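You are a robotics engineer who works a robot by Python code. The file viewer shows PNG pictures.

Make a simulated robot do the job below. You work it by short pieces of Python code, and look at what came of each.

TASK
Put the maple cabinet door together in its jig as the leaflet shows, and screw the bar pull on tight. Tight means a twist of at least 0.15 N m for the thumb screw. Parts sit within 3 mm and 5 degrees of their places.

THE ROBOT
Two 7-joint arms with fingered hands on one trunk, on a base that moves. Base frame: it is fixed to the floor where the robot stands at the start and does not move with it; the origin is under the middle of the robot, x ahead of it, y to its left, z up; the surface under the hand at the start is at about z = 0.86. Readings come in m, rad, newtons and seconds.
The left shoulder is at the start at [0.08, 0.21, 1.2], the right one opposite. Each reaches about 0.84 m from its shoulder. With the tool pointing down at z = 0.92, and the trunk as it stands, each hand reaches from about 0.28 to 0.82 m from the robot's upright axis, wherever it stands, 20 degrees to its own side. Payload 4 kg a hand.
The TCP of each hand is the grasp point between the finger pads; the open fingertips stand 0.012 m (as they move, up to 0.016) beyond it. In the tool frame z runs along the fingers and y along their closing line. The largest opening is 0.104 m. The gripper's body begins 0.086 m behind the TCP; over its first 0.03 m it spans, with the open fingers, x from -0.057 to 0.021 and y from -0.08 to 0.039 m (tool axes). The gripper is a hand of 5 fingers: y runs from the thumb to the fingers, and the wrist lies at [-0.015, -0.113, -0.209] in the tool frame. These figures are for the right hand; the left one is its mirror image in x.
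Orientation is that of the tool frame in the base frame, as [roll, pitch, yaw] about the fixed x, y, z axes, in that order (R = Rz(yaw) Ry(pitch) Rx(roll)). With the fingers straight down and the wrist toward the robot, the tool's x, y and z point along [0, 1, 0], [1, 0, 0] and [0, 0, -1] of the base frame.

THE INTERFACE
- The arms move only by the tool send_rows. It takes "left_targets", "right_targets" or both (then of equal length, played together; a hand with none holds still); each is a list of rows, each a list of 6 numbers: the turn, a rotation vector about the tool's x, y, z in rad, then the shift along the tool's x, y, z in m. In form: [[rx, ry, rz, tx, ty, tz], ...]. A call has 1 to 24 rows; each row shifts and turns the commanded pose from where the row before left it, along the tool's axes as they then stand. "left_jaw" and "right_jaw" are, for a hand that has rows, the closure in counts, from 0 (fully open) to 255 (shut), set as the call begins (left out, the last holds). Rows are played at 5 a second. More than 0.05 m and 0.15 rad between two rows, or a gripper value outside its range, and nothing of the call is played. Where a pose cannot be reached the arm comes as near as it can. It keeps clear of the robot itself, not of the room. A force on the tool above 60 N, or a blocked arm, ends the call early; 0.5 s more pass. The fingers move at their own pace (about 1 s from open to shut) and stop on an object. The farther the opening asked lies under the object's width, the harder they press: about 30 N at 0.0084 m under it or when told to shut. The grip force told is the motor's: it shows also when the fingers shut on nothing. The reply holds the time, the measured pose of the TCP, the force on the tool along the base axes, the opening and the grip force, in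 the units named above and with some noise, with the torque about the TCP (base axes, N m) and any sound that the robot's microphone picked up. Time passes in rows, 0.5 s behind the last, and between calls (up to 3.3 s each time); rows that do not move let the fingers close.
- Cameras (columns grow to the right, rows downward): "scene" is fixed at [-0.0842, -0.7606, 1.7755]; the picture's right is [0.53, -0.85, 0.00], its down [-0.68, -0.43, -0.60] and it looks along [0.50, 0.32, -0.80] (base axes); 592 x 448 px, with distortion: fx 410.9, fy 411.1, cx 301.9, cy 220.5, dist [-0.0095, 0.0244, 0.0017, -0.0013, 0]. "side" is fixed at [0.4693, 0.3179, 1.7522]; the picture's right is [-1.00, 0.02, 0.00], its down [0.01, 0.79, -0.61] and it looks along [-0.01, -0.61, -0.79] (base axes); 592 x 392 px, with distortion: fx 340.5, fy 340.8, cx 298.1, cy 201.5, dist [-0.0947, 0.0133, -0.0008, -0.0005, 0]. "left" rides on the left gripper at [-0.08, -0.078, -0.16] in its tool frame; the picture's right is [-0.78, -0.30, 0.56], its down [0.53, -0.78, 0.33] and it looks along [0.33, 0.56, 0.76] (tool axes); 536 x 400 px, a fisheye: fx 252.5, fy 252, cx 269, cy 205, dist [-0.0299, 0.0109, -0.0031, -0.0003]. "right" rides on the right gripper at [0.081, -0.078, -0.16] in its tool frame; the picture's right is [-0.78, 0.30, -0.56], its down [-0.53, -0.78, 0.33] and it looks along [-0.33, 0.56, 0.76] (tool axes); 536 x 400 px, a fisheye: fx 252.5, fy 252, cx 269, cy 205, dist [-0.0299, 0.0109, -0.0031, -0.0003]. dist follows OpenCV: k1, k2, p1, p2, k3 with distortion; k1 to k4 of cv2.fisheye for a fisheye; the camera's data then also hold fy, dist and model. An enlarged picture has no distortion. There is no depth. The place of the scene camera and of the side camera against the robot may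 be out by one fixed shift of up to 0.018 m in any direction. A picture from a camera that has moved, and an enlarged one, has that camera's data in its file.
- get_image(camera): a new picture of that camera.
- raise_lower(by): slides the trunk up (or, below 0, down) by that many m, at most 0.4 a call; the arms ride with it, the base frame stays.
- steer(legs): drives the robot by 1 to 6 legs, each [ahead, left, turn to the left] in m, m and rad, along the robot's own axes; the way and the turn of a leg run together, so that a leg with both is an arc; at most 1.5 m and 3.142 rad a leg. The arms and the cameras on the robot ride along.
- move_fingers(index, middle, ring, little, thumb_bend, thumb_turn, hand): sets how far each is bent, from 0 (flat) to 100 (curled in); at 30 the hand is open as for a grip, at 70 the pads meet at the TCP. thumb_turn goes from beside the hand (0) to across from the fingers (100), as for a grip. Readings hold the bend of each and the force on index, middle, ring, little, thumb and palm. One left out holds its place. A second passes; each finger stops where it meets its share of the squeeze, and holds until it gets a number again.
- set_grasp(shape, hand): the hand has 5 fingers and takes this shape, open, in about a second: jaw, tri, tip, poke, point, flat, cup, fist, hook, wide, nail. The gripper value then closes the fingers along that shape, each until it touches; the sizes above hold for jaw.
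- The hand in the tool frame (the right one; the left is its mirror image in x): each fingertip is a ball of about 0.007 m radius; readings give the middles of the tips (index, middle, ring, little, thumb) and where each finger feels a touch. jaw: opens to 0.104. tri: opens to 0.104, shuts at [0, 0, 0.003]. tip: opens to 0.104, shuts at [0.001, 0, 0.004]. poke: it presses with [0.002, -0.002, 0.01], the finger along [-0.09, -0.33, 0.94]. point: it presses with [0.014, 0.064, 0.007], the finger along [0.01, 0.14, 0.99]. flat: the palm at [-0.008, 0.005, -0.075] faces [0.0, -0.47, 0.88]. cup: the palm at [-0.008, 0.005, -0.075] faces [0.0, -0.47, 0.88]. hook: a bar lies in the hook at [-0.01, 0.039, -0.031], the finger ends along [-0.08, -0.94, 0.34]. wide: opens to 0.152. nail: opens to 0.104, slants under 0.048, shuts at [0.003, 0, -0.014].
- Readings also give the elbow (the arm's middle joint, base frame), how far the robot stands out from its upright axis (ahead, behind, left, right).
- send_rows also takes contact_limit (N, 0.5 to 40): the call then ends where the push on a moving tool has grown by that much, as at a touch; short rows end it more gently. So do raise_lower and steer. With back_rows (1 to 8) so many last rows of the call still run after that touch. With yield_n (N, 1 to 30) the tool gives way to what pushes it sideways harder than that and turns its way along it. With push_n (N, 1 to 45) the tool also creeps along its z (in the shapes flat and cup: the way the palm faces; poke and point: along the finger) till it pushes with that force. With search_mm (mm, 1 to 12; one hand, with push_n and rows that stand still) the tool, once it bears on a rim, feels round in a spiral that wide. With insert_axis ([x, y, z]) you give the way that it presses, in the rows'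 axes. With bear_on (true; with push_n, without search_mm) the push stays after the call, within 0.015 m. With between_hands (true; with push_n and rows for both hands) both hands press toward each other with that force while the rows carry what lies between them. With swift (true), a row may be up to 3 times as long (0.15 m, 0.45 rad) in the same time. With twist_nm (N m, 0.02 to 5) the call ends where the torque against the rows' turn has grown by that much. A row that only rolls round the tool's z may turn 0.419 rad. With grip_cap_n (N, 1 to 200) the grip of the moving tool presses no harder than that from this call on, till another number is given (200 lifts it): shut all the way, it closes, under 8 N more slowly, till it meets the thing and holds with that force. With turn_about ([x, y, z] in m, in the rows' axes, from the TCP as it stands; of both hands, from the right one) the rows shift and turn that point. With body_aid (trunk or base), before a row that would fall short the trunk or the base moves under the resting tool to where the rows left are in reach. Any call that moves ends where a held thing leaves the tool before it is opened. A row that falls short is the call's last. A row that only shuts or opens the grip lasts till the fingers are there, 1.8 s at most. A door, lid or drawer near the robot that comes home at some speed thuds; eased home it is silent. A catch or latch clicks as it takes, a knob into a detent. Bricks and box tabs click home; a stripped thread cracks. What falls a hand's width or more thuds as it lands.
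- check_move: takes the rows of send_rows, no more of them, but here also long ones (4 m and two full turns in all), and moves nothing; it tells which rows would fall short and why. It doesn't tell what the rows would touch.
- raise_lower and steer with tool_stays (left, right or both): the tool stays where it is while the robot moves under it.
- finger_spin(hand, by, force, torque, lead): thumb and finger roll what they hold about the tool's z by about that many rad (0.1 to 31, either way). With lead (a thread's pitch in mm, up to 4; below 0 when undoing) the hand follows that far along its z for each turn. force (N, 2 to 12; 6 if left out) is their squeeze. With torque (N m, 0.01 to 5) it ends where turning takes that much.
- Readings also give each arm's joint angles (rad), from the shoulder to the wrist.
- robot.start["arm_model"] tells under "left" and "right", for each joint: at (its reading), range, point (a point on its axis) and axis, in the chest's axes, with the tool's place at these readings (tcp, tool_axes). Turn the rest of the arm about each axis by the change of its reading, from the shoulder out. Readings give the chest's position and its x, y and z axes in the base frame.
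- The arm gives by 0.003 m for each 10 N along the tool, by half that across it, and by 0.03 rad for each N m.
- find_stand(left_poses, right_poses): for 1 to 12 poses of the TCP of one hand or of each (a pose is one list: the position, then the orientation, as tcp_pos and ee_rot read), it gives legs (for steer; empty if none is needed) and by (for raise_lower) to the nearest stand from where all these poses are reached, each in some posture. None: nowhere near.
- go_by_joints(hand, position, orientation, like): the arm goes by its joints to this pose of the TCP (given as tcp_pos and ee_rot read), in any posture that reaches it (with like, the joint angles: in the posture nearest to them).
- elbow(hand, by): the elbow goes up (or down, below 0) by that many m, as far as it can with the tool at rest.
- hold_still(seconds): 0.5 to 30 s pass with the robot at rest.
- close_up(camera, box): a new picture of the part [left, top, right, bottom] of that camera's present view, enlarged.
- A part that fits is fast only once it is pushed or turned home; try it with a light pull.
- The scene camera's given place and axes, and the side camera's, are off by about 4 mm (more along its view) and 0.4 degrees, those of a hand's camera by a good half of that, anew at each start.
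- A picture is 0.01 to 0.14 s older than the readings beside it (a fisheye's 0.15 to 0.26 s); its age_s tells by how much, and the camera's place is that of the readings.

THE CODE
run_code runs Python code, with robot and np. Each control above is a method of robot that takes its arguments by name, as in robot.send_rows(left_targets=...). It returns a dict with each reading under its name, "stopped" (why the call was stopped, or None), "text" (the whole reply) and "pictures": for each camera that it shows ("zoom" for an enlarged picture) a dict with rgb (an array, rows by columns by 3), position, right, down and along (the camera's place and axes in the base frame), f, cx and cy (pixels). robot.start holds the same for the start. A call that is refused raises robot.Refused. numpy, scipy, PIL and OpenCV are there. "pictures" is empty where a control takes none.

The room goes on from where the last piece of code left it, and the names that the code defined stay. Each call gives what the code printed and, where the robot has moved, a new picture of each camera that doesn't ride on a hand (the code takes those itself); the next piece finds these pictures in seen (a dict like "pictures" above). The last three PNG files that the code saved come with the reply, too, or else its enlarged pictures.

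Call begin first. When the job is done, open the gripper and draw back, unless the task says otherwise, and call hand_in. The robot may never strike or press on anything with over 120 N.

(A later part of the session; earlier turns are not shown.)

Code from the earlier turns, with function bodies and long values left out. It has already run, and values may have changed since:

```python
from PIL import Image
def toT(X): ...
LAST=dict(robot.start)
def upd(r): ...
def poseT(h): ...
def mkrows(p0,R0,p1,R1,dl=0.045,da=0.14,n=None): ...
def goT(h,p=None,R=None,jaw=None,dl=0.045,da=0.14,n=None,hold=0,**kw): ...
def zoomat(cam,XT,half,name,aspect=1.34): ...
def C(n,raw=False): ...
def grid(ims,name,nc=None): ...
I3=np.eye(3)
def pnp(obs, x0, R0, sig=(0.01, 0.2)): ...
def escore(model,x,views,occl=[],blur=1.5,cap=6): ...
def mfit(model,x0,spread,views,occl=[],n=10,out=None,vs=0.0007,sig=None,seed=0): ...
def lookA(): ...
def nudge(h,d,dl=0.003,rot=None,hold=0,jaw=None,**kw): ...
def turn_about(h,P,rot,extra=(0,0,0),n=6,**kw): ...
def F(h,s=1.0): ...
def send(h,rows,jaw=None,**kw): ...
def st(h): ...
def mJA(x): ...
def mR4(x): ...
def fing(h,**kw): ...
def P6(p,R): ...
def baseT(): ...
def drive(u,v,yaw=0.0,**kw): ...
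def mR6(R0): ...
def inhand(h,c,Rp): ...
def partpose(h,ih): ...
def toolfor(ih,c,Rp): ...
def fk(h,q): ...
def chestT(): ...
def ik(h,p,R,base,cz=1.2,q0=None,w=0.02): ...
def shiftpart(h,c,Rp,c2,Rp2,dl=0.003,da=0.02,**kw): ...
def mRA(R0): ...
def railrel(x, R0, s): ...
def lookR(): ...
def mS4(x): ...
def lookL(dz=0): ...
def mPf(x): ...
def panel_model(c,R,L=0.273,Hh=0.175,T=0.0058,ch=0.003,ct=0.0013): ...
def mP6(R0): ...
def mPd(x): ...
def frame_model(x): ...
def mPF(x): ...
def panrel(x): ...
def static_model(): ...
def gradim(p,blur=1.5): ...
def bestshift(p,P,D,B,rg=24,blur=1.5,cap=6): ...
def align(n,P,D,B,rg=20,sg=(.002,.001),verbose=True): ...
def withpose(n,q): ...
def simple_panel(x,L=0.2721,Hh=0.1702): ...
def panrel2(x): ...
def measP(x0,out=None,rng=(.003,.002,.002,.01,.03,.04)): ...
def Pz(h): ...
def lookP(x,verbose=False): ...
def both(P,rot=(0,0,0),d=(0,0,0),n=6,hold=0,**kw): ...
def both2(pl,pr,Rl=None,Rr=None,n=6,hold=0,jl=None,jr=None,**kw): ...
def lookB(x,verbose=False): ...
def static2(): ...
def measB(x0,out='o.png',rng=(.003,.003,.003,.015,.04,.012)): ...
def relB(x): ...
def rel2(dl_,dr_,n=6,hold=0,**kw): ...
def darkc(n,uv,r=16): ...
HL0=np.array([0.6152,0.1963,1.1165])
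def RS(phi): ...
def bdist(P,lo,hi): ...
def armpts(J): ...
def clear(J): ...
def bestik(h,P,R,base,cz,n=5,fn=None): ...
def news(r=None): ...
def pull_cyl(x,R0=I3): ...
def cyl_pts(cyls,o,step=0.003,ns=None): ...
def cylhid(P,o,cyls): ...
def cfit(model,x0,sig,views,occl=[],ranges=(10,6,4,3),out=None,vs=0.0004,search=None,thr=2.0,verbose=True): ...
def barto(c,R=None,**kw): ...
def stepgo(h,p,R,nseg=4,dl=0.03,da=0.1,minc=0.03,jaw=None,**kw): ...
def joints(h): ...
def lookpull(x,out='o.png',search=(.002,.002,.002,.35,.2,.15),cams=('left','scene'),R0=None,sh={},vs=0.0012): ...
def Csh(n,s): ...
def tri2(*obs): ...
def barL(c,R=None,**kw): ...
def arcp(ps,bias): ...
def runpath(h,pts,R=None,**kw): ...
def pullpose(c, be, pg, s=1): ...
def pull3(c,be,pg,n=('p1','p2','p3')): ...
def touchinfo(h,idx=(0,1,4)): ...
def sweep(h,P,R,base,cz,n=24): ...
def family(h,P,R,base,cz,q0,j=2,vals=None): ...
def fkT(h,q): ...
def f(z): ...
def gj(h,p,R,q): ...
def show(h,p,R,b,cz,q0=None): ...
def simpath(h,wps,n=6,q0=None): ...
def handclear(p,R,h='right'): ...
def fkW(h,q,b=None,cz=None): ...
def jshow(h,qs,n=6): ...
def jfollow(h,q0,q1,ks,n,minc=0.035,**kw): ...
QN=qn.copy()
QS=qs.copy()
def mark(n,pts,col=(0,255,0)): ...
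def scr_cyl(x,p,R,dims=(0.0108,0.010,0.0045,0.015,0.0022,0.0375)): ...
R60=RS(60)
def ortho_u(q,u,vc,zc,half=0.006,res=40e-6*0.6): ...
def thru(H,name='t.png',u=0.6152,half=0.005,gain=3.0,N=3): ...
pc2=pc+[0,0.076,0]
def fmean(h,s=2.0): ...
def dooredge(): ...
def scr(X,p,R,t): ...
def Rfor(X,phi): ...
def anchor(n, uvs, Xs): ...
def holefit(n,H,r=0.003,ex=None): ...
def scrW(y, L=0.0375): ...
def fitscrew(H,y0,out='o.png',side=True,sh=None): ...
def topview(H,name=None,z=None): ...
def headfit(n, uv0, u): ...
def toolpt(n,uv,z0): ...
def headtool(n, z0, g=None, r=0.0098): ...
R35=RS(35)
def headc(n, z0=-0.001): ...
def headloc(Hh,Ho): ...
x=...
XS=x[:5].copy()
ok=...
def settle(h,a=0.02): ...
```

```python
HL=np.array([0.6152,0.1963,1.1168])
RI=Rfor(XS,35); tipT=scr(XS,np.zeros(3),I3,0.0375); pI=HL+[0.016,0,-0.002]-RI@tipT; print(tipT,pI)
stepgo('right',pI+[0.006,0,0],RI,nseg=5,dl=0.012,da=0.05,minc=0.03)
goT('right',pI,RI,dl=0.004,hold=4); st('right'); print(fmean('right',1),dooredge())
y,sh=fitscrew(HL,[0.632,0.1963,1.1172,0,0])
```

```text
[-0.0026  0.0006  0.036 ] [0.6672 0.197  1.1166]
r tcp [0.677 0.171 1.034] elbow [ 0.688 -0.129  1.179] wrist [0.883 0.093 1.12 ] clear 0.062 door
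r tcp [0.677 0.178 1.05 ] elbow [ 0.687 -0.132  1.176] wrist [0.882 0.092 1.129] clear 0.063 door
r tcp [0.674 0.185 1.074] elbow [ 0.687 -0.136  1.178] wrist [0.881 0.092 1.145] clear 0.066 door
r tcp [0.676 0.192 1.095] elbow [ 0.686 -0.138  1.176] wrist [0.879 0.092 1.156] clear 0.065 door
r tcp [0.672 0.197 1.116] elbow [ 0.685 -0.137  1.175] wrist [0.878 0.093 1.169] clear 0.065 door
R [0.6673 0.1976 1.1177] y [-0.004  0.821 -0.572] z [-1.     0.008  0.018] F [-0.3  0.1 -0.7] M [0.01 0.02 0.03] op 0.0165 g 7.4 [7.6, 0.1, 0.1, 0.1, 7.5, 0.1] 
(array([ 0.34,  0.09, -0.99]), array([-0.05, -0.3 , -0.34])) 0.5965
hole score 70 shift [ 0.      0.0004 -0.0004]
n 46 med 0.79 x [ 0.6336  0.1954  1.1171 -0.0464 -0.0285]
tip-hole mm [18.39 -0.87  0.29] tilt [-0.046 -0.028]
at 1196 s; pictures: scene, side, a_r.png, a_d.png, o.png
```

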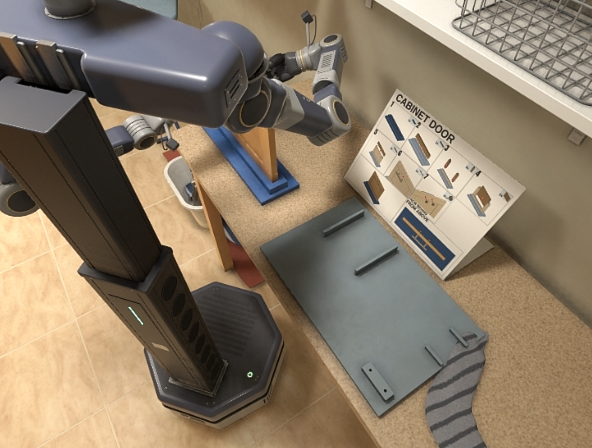

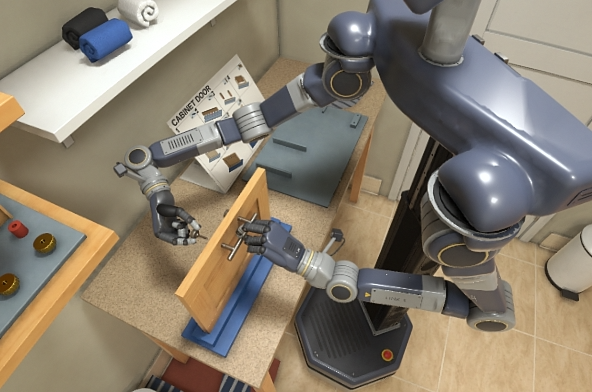

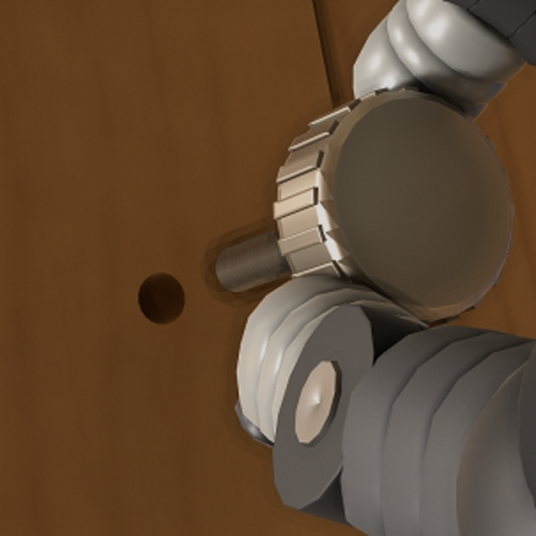

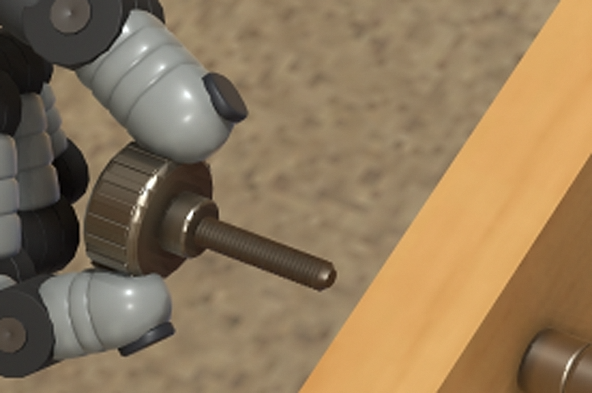

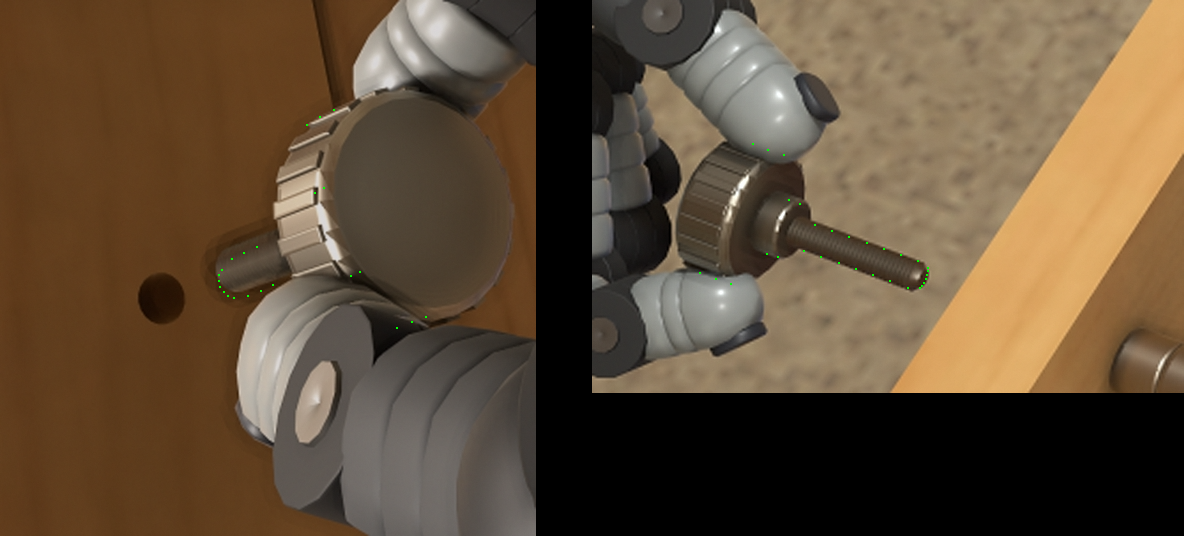

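```python
Xt,e=tri2((Csh('a_r',sh),(231,274)),(C('a_d'),(331,276))); print(Xt,(Xt-HL)*1000,e)
v=[Csh('a_r',sh),Csh('a_d',[0,0,0])]
y=cfit(scrW,np.r_[Xt,0,0],[.001]*3+[.04,.04],v,out='o.png',vs=0.0002,ranges=(6,4,3),thr=1.0); print(((y[:3]-HL)*1000).round(2),y[3:])
```

```text
[0.634  0.1958 1.1175] [18.7724 -0.5179  0.6815] [0.5 0.5]
n 53 med 0.66 x [ 0.6337  0.1956  1.117  -0.0129  0.0066]
[18.48 -0.67  0.21] [-0.0129  0.0066]
at 1196 s; pictures: o.png
```

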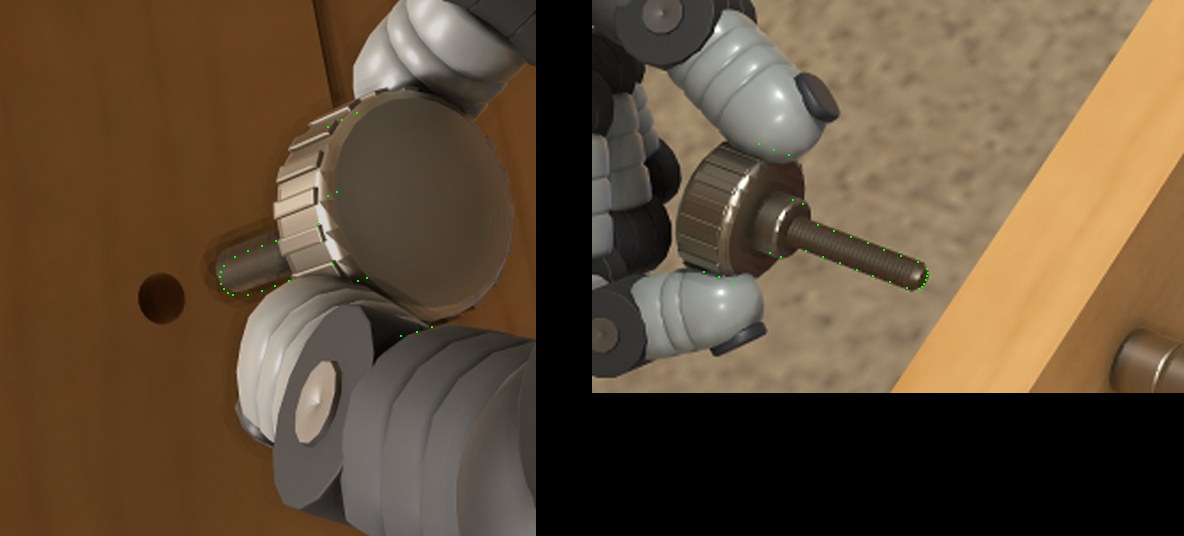

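```python
nudge('right',(-0.0155,0.0002,-0.0004),dl=0.002,hold=4); upd(robot.hold_still(seconds=0.8)); st('right')
zoomat('right',HL+[0.006,0,0],20,'a_r',1.0); zoomat('side',HL+[0.016,0,0],13,'a_d',1.0)
X,uv,s=holefit('a_r',HL); print(X,uv,s)
grid([mark('a_r',[X,X+[0.003,0,0],X+[0.01,0,0],X+[0.02,0,0]]),mark('a_d',[HL+[t,0,0] for t in(0.003,0.0255,0.0405)])],'o.png')
```

```text
R [0.6523 0.1973 1.1163] y [-0.004  0.821 -0.572] z [-1.     0.008  0.018] F [ 0.  -0.5 -0.7] M [-0.01 -0.    0.  ] op 0.0165 g 7.1 [7.6, 0.0, 0.1, 0.0, 7.5, 0.0] 
[0.6152 0.1966 1.1162] [234.6474 267.5828] 36.2407
at 1200 s; pictures: scene, side, a_r.png, a_d.png, o.png
```

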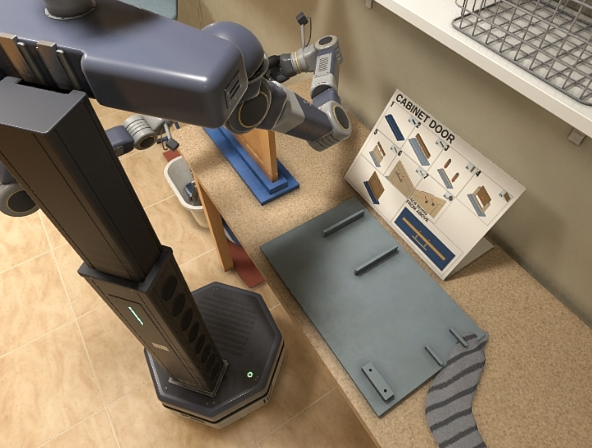

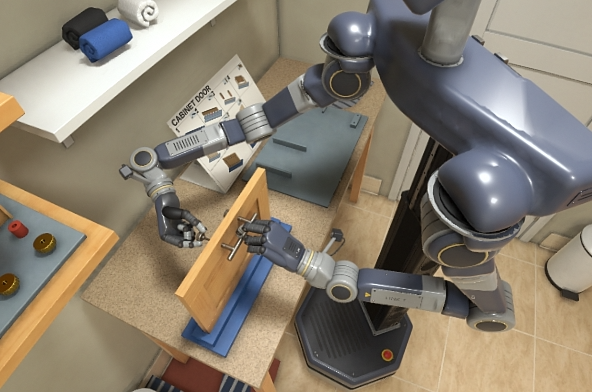

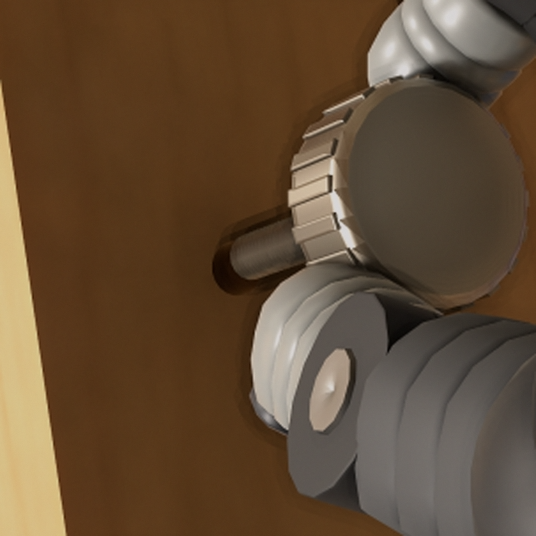

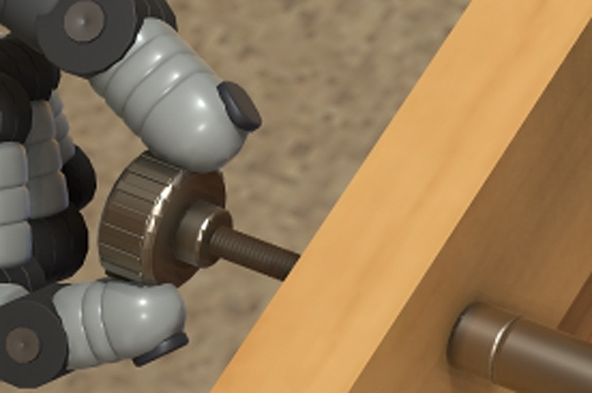

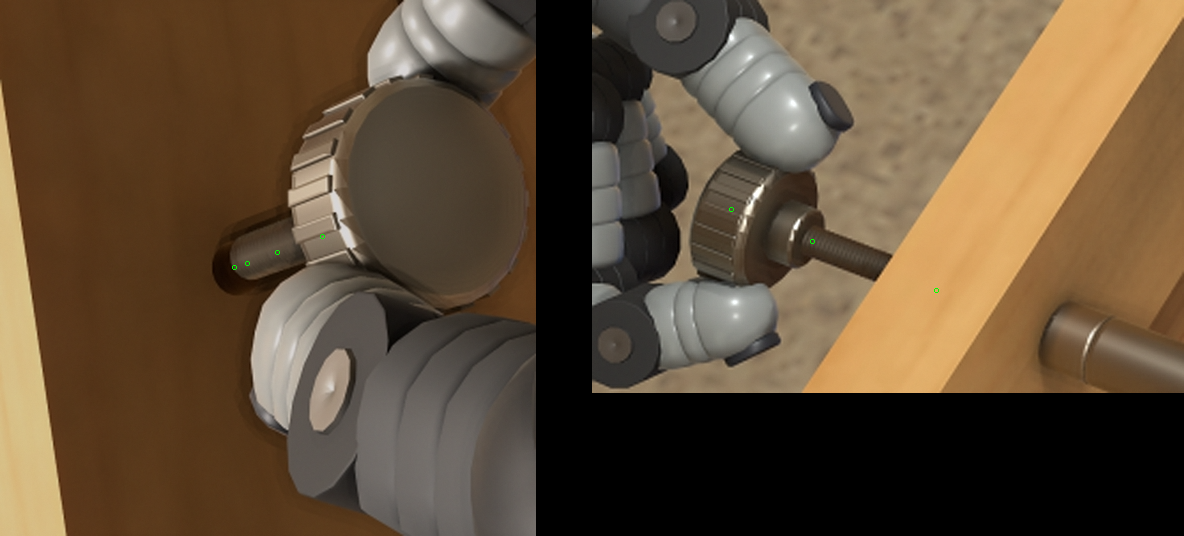

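```python
r=nudge('right',(-0.006,-0.0002,0.0),dl=0.001,hold=3,contact_limit=2.0); fl,fr=fmean('right',1.5); print(fl,fr,dooredge()); st('right')
zoomat('right',HL+[0.006,0,0],24,'r0',1.0)
if not r['stopped'] and np.linalg.norm(fr)<1.2:
    r=nudge('right',(-0.012,0.0,0.0002),dl=0.0015,hold=3,contact_limit=2.0); print(fmean('right',1.5),dooredge()); st('right')
zoomat('right',HL+[0.008,0,0],28,'r1',1.0)
grid([Image.open('r0.png'),Image.open('r1.png'),topview(HL)],'o.png')
```

```text
[ 0.2   0.28 -1.2 ] [ 0.25 -0.07 -0.24] 0.5965
R [0.6465 0.1981 1.1157] y [-0.004  0.821 -0.572] z [-1.     0.008  0.018] F [-0.4  0.1  0.8] M [ 0.01  0.   -0.02] op 0.0165 g 7.8 [7.7, 0.0, 0.1, 0.0, 7.5, 0.0] 
(array([ 0.23,  0.27, -1.03]), array([ 0.11, -0.14, -0.31])) 0.5965
R [0.6339 0.1976 1.1162] y [-0.004  0.821 -0.572] z [-1.     0.008  0.018] F [-0.9 -0.1 -0.3] M [0. 0. 0.] op 0.0165 g 7.8 [7.6, 0.0, 0.0, 0.1, 7.6, 0.0]
at 1208 s; pictures: scene, side, e_d.png, r1.png, a_d.png
```

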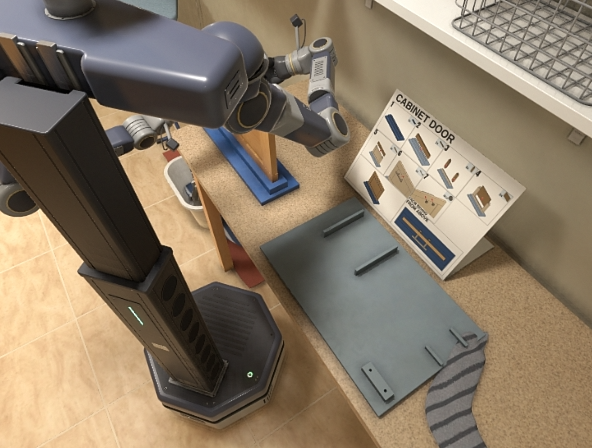

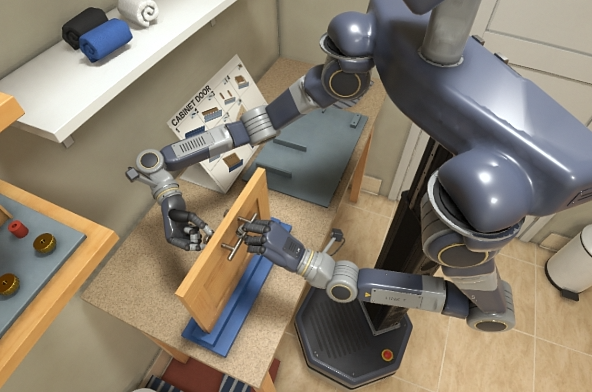

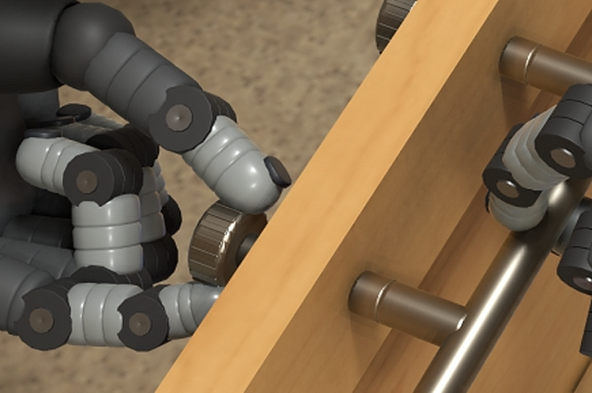

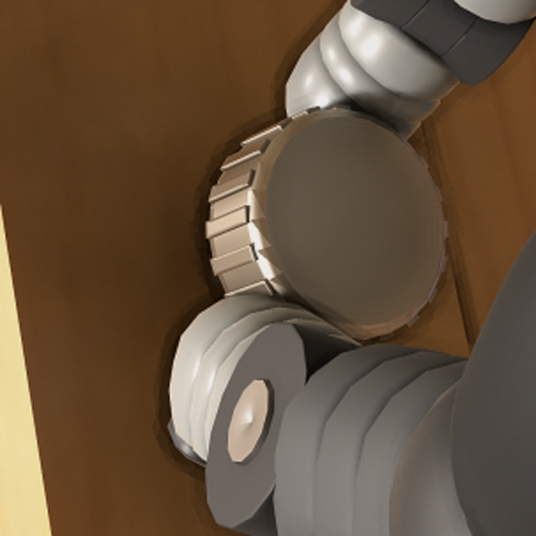

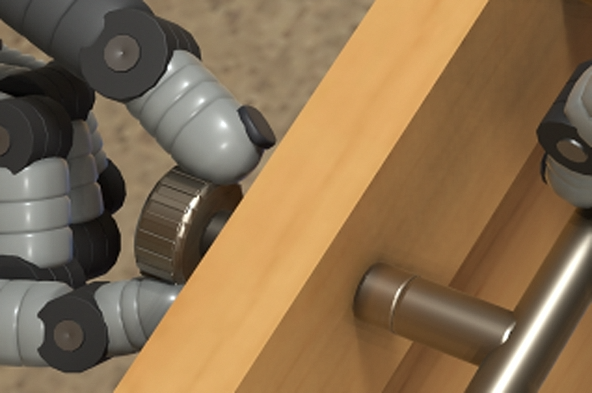

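```python
ims=[topview(HL)]
for k in range(8):
    nudge('right',(-0.0011,0.0,0.0),dl=0.002,hold=2); fl,fr=fmean('right',1.5); print(k+1,fl,fr,dooredge(),poseT('right')[0],LAST['right_finger forces'],LAST['left_finger forces'])
    if fr[0]>1.3 or fl[0]<-1.5: break
ims.append(topview(HL)); grid(ims,'o.png'); zoomat('right',HL+[0.008,0,0],28,'r1',1.0); touchinfo('right',(0,4))
```

```text
1 [ 0.21  0.27 -1.21] [-0.18 -0.19 -0.28] 0.5965 [0.6332 0.1962 1.1168] [7.6, 0.0, 0.1, 0.1, 7.5, 0.0] [4.5, 3.9, 0.1, 0.1, 9.2, 0.0]
2 [ 0.26  0.48 -1.02] [-0.02 -0.71  0.25] 0.59655 [0.6315 0.1968 1.1156] [7.4, 0.0, 0.0, 0.1, 7.7, 0.0] [4.6, 4.0, 0.0, 0.0, 9.3, 0.0]
3 [ 0.25  0.25 -1.24] [ 0.01 -0.17 -0.58] 0.5965 [0.6307 0.1971 1.1165] [7.8, 0.1, 0.0, 0.1, 7.5, 0.0] [4.5, 3.9, 0.0, 0.0, 9.3, 0.0]
4 [ 1.41  0.67 -1.32] [-1.2  -0.8   0.39] 0.5972 [0.6287 0.1979 1.1165] [6.8, 0.0, 0.0, 0.0, 7.8, 0.0] [5.0, 3.6, 0.0, 0.0, 9.1, 0.0]
5 [ 0.98  0.65 -1.34] [-0.78 -0.98  0.05] 0.5969 [0.6283 0.198  1.1168] [7.1, 0.0, 0.0, 0.0, 7.9, 0.0] [4.8, 3.7, 0.0, 0.1, 9.3, 0.0]
6 [-0.83  0.21 -1.56] [ 1.17 -0.13 -0.19] 0.59605 [0.6273 0.1983 1.1179] [7.7, 0.0, 0.1, 0.0, 7.6, 0.0] [4.5, 3.7, 0.1, 0.1, 9.7, 0.1]
7 [-1.97 -0.06 -1.79] [2.8  0.05 0.51] 0.59565 [0.6287 0.1979 1.1162] [7.7, 0.0, 0.0, 0.0, 7.9, 0.0] [4.3, 3.4, 0.0, 0.1, 10.1, 0.0]
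0: tip [ 0.1 14.3  4.5] d [-0.3 -4.7  0. ] ang 0 | 4: tip [  1.  -16.7   3. ] d [-1.9  4.7  0.7] ang 8 [7.7, 0.0, 0.0, 0.0, 7.9, 0.0]
at 1223 s; pictures: scene, side, a_d.png, o.png, r1.png
```

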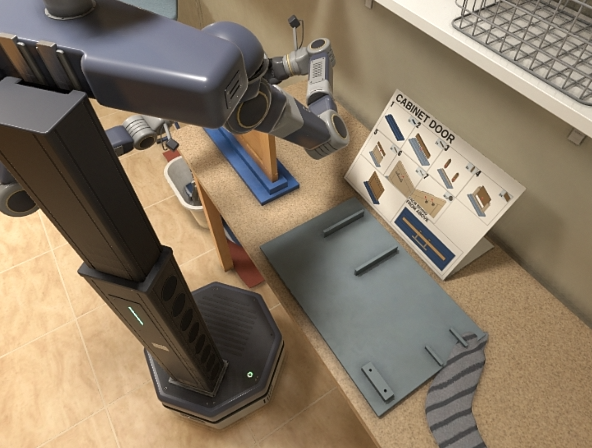

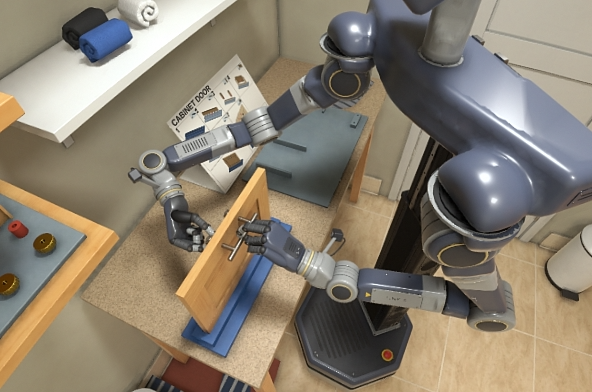

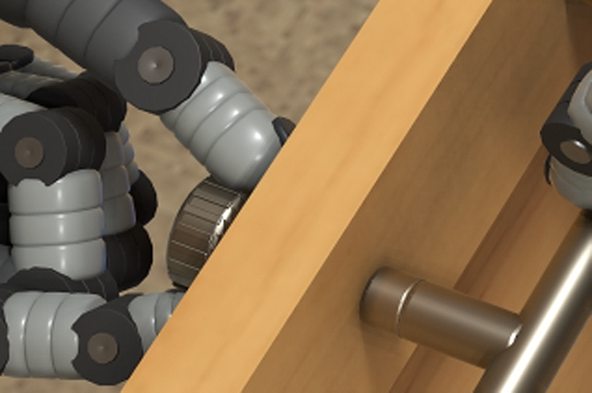

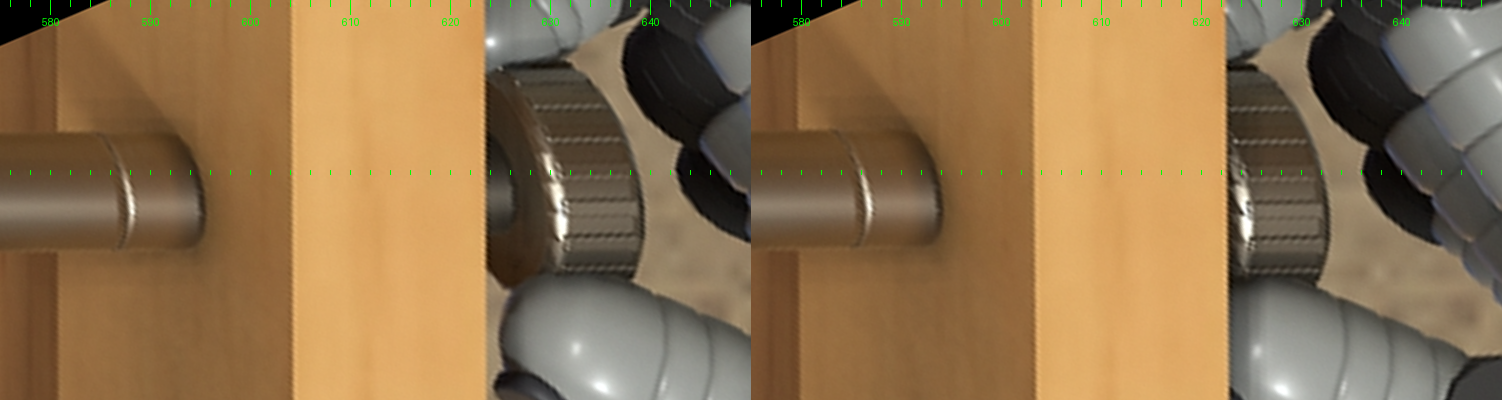

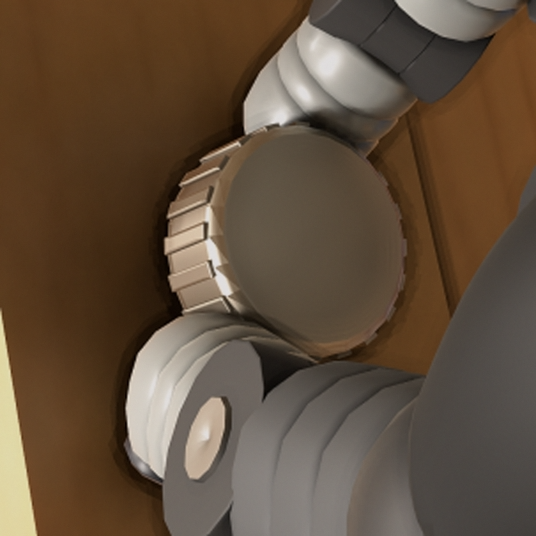

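```python
nudge('right',(0.0014,0,0),dl=0.002,hold=2); print(fmean('right',1))
r=send('right',[[0.]*6]*5,jaw=176); print(fmean('right',1),dooredge())
zoomat('right',HL+[0.012,0,0],32,'r1',1.0); t,uv,I=headc('r1'); print(t)
p,R=poseT('right'); dW=R@t-R35@np.array([-0.0013,-0.0003,-0.001]); print(dW)
r=send('right',mkrows(p,R,p+dW,R35,n=3)+[[0.]*6]*3); st('right'); print(fmean('right',1))
zoomat('right',HL+[0.012,0,0],32,'r1',1.0); t,uv,I=headc('r1'); print(t); grid([topview(HL),I],'o.png')
```

```text
(array([-1.4 ,  0.16, -1.84]), array([ 1.9 , -0.43,  0.16]))
(array([-0.  ,  0.22, -1.5 ]), array([ 0.13, -0.19, -0.13])) 0.59645
[-0.0029  0.0003 -0.001 ]
[-0.0001 -0.0004 -0.0016]
R [0.6286 0.1973 1.1152] y [-0.003  0.819 -0.574] z [-1.    -0.002  0.002] F [-1.1 -0.  -0.5] M [-0.01 -0.02 -0.03] op 0.0297 g 0.0 [0.1, 0.0, 0.0, 0.1, 0.0, 0.0] 
(array([ 0.31,  0.41, -1.4 ]), array([-0.04, -0.29, -0.04]))
[-0.0019  0.0005 -0.001 ]
at 1230 s; pictures: scene, side, r1.png, a_d.png, o.png
```

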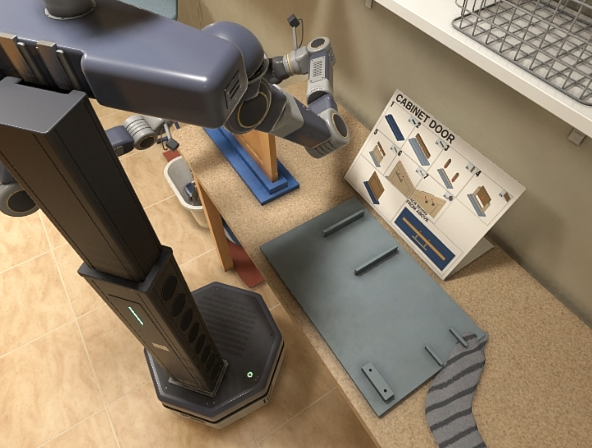

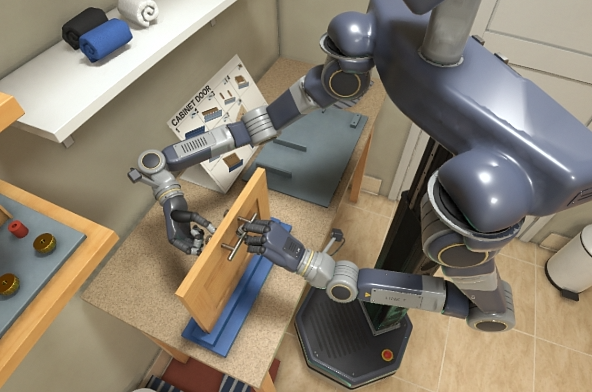

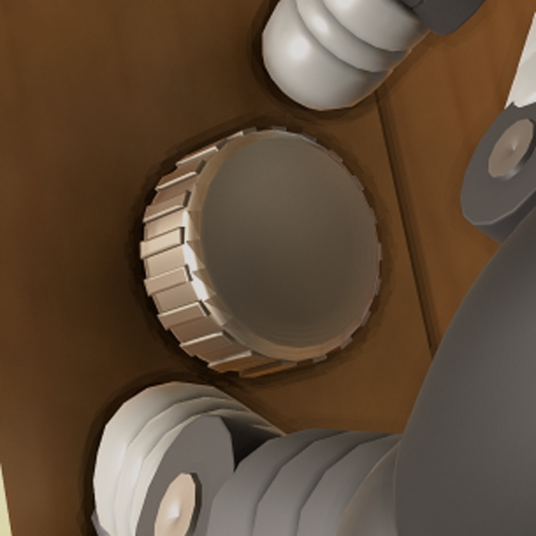

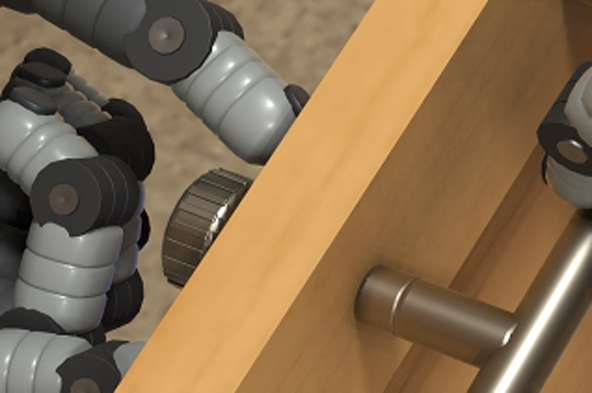

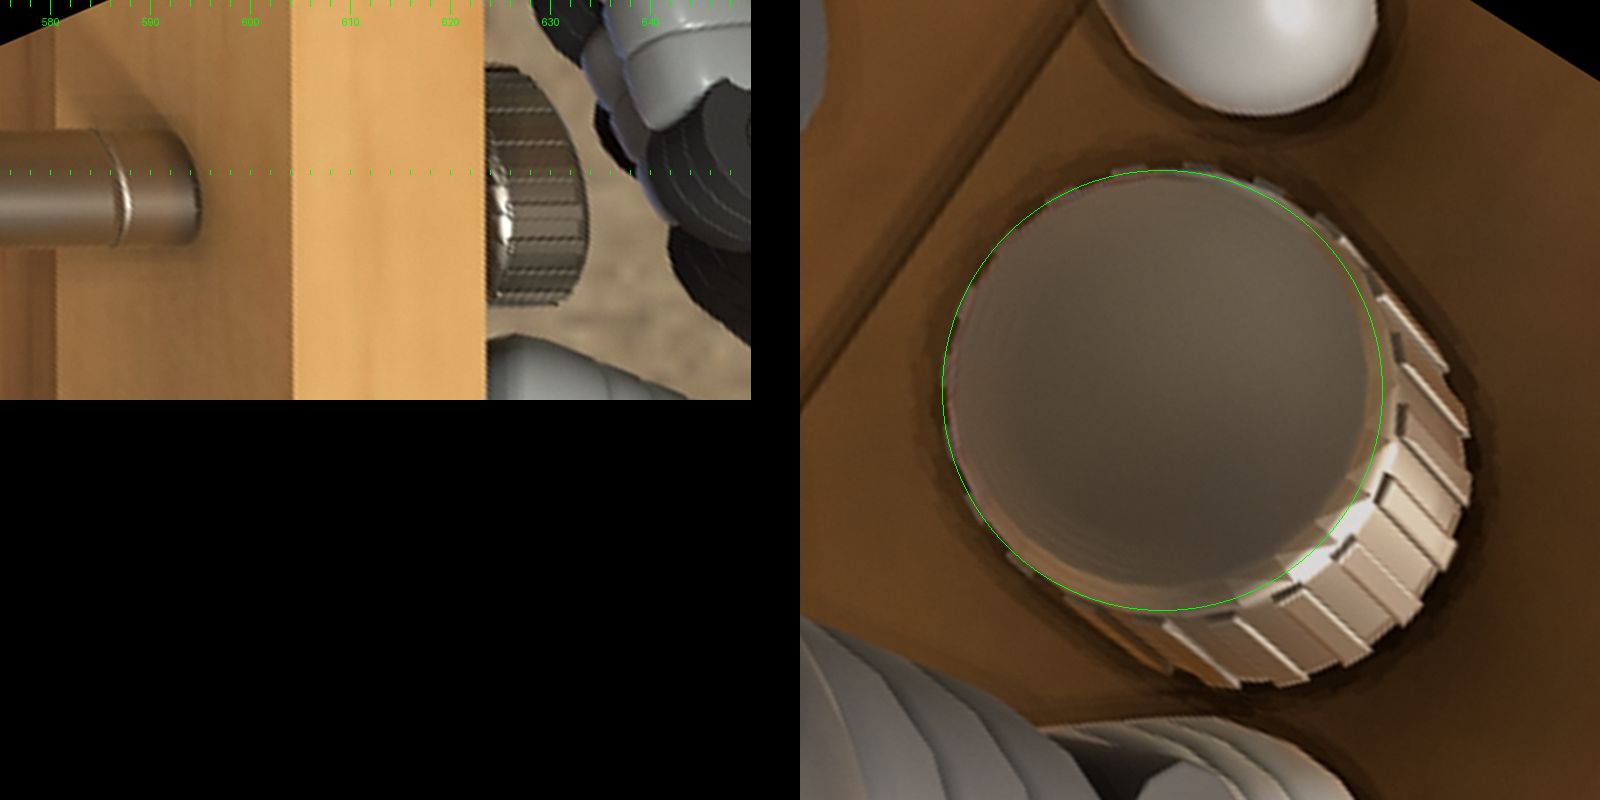

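```python
r=send('right',[[0,0,0,-0.0003,0.0008,-0.0008]]+[[0.]*6]*2); I0=topview(HL)
r=upd(robot.finger_spin(hand='right',by=6.3,force=5,torque=0.08,lead=0.7)); news(r); st('right'); st('left'); print(fmean('right',1.5),dooredge())
zoomat('right',HL+[0.012,0,0],32,'r1',1.0); grid([I0,topview(HL)],'o.png')
```

```text
>> fingers rolled: 6.248
  >> strokes: 9
R [0.6275 0.1974 1.1151] y [-0.003  0.819 -0.574] z [-1.    -0.002  0.002] F [-0.2 -0.5  0.6] M [-0.01  0.02  0.03] op 0.025 g 0.0 [0.1, 0.0, 0.1, 0.0, 0.0, 0.0] 
L [0.5624 0.1555 1.1208] y [ 0.347 -0.023  0.937] z [ 0.936  0.06  -0.346] F [-0.4 -0.3 -1.8] M [-0.   -0.02  0.01] op 0.0082 g 8.4 [4.4, 3.7, 0.0, 0.0, 9.3, 0.0] 
(array([ 0.35, -0.41, -1.64]), array([-0.08, -0.19, -0.03])) 0.59635
at 1253 s; pictures: scene, side, r1.png, a_d.png, o.png
```

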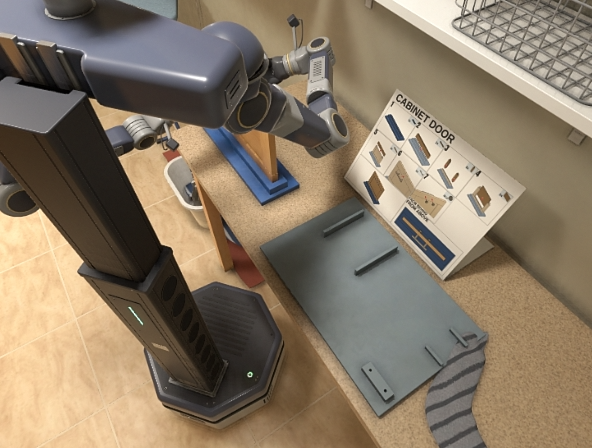

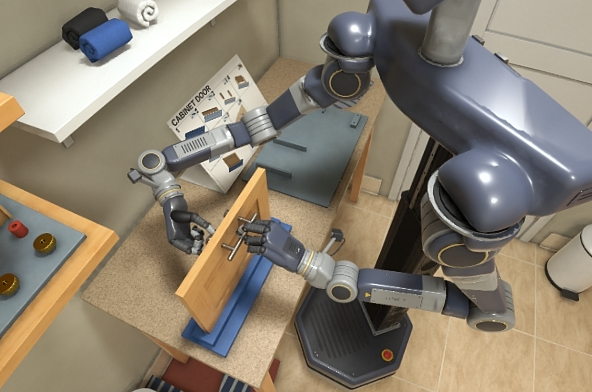

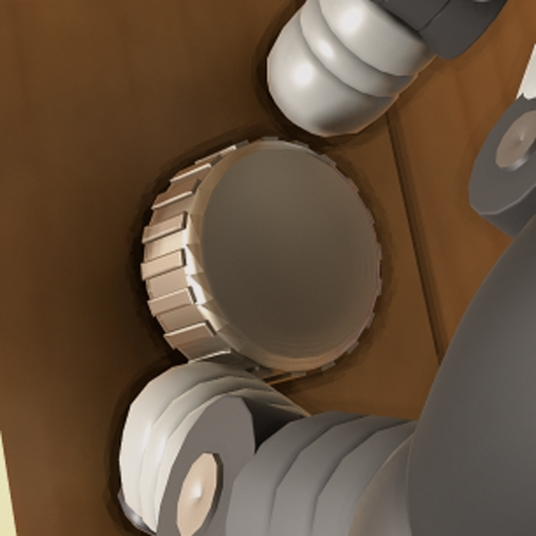

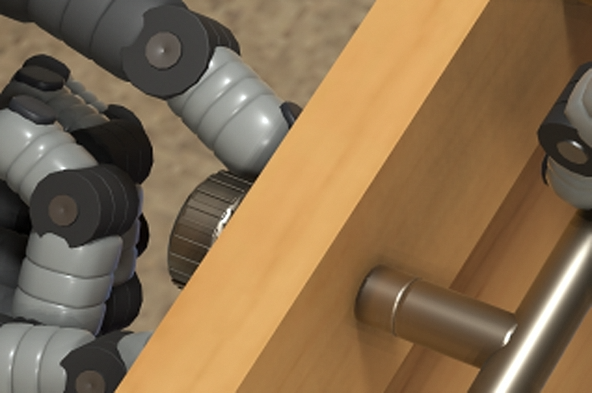

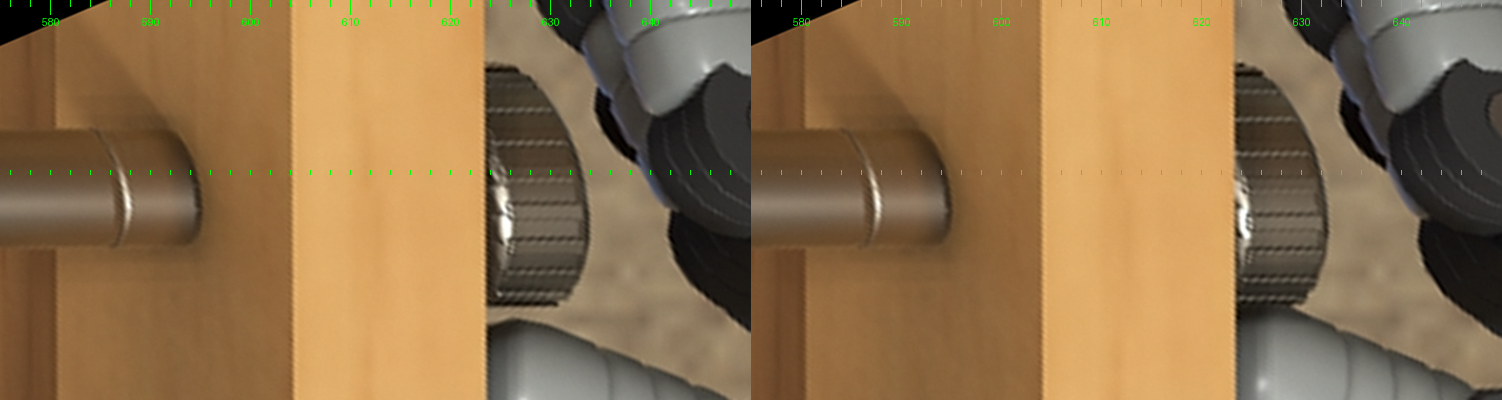

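```python
r=send('right',[[0,0,0,0.0,-0.0011,-0.0003]]+[[0.]*6]*2); I0=topview(HL)
r=upd(robot.finger_spin(hand='right',by=15,force=5,torque=0.06,lead=0.7)); news(r); st('right'); st('left'); print(fmean('right',1.5),dooredge())
zoomat('right',HL+[0.012,0,0],32,'r1',1.0); grid([I0,topview(HL)],'o.png')
```

```text
>> fingers rolled: 13.945
  >> strokes: 18
  >> stopped: the twist at the wrist rose to the torque asked for
R [0.6286 0.1961 1.1161] y [-0.001  0.809 -0.587] z [-1.    -0.001  0.   ] F [ 0.3 -0.9 -0.3] M [-0.01  0.    0.01] op 0.0409 g 0.0 [0.0, 0.0, 0.0, 0.0, 0.1, 0.0] STOP
L [0.5624 0.1556 1.1207] y [ 0.347 -0.023  0.937] z [ 0.936  0.06  -0.346] F [ 0.4 -0.  -1.4] M [-0.01  0.   -0.02] op 0.0082 g 8.8 [4.5, 3.5, 0.1, 0.1, 9.3, 0.0] STOP
(array([ 0.38,  0.15, -1.86]), array([ 0.04,  0.2 , -0.07])) 0.59615
at 1303 s; pictures: scene, side, r1.png, a_d.png, o.png
```

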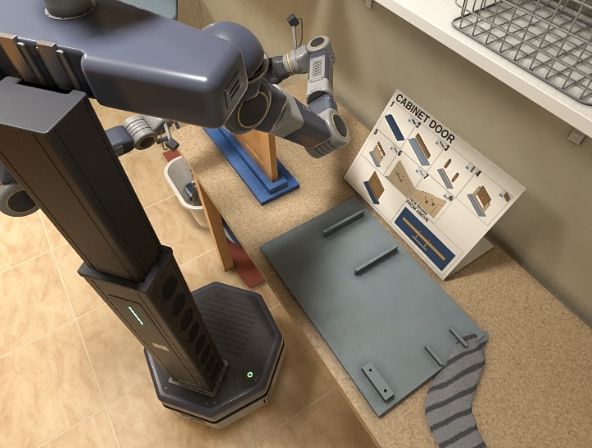

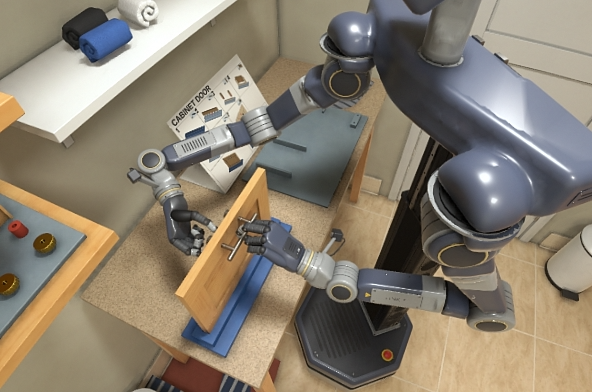

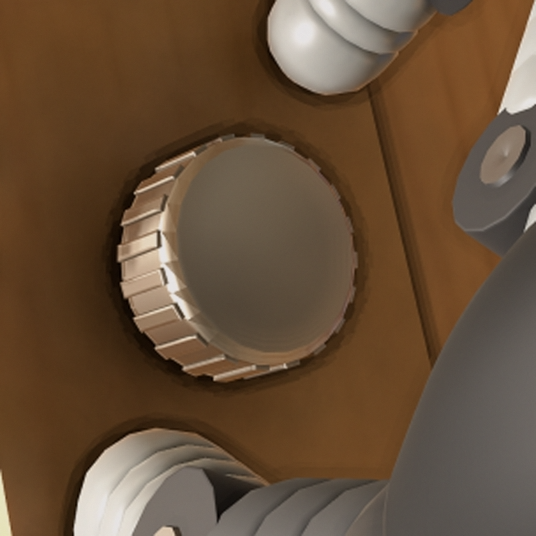

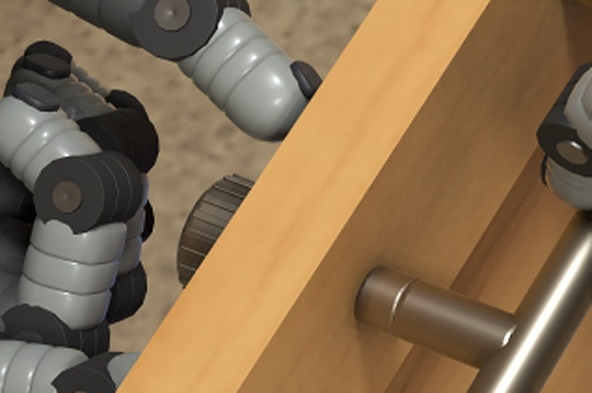

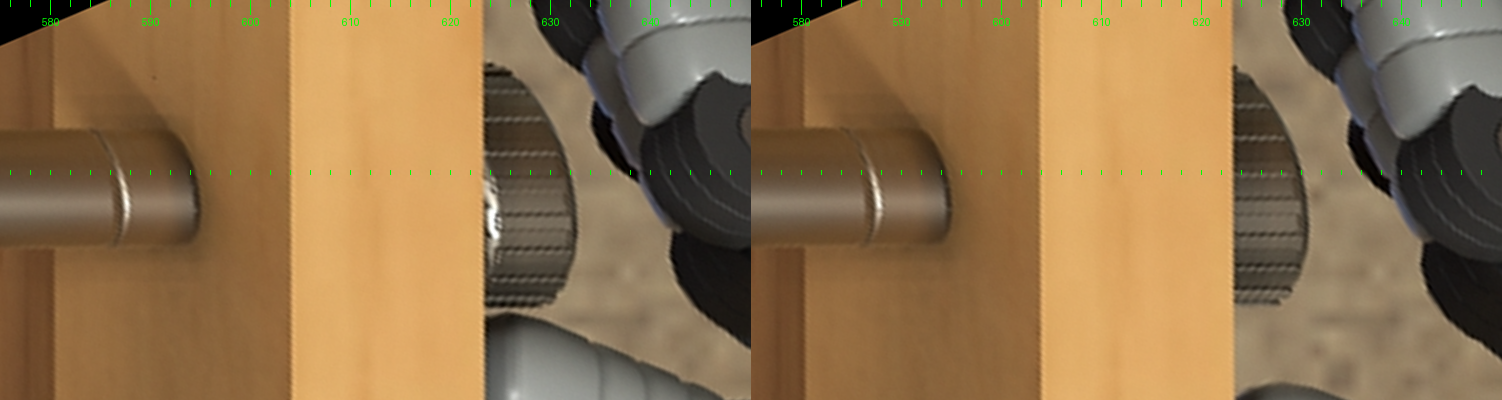

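```python
t,uv,I=headc('r1'); print(t)
def tq(h='right',n=8):
    Ms=[];Fs=[];Fl=[]
    for k in range(n):
        upd(robot.hold_still(seconds=0.5)); Ms.append(toT(LAST[h+'_torque'])); Fs.append(toT(LAST[h+'_mean force'])); Fl.append(toT(LAST['left_mean force']))
    print('M',np.mean(Ms,0).round(3),'+-',(np.std(Ms,0)/np.sqrt(n)).round(3),'F',np.mean(Fs,0).round(2),'Fleft',np.mean(Fl,0).round(2),LAST[h+'_finger forces']); return np.mean(Ms,0),np.mean(Fs,0)
M0,F0=tq()
r=send('right',[[0,0,0,float(t[0]+0.0012),float(t[1]+0.0002),0.0007]]+[[0.]*6]*2,jaw=178)
r=send('right',[[0.]*6]*8,jaw=255,grip_cap_n=6); tq(n=3); touchinfo('right',(0,4))
zoomat('right',HL+[0.012,0,0],32,'r1',1.0); t,uv,I=headc('r1'); print(t); grid([topview(HL),I],'o.png')
```

```text
[ 0.001   0.0002 -0.001 ]
M [0.001 0.004 0.014] +- [0.006 0.009 0.007] F [-0.06  0.08 -0.06] Fleft [ 0.32  0.13 -1.59] [0.0, 0.1, 0.1, 0.0, 0.1, 0.0]
M [ 0.008  0.015 -0.007] +- [0.007 0.003 0.01 ] F [-0.24  0.78  0.18] Fleft [ 0.07 -0.87 -1.72] [5.5, 0.0, 0.1, 0.1, 4.3, 0.1]
0: tip [-0.5 12.5  3.9] d [ 1.1 -3.6  0.2] ang 3 | 4: tip [  0.4 -18.3   2.8] d [-0.2  5.4  0. ] ang 0 [5.5, 0.0, 0.1, 0.1, 4.3, 0.1]
[-0.0055  0.0012 -0.001 ]
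at 1312 s; pictures: scene, side, r1.png, a_d.png, o.png
```

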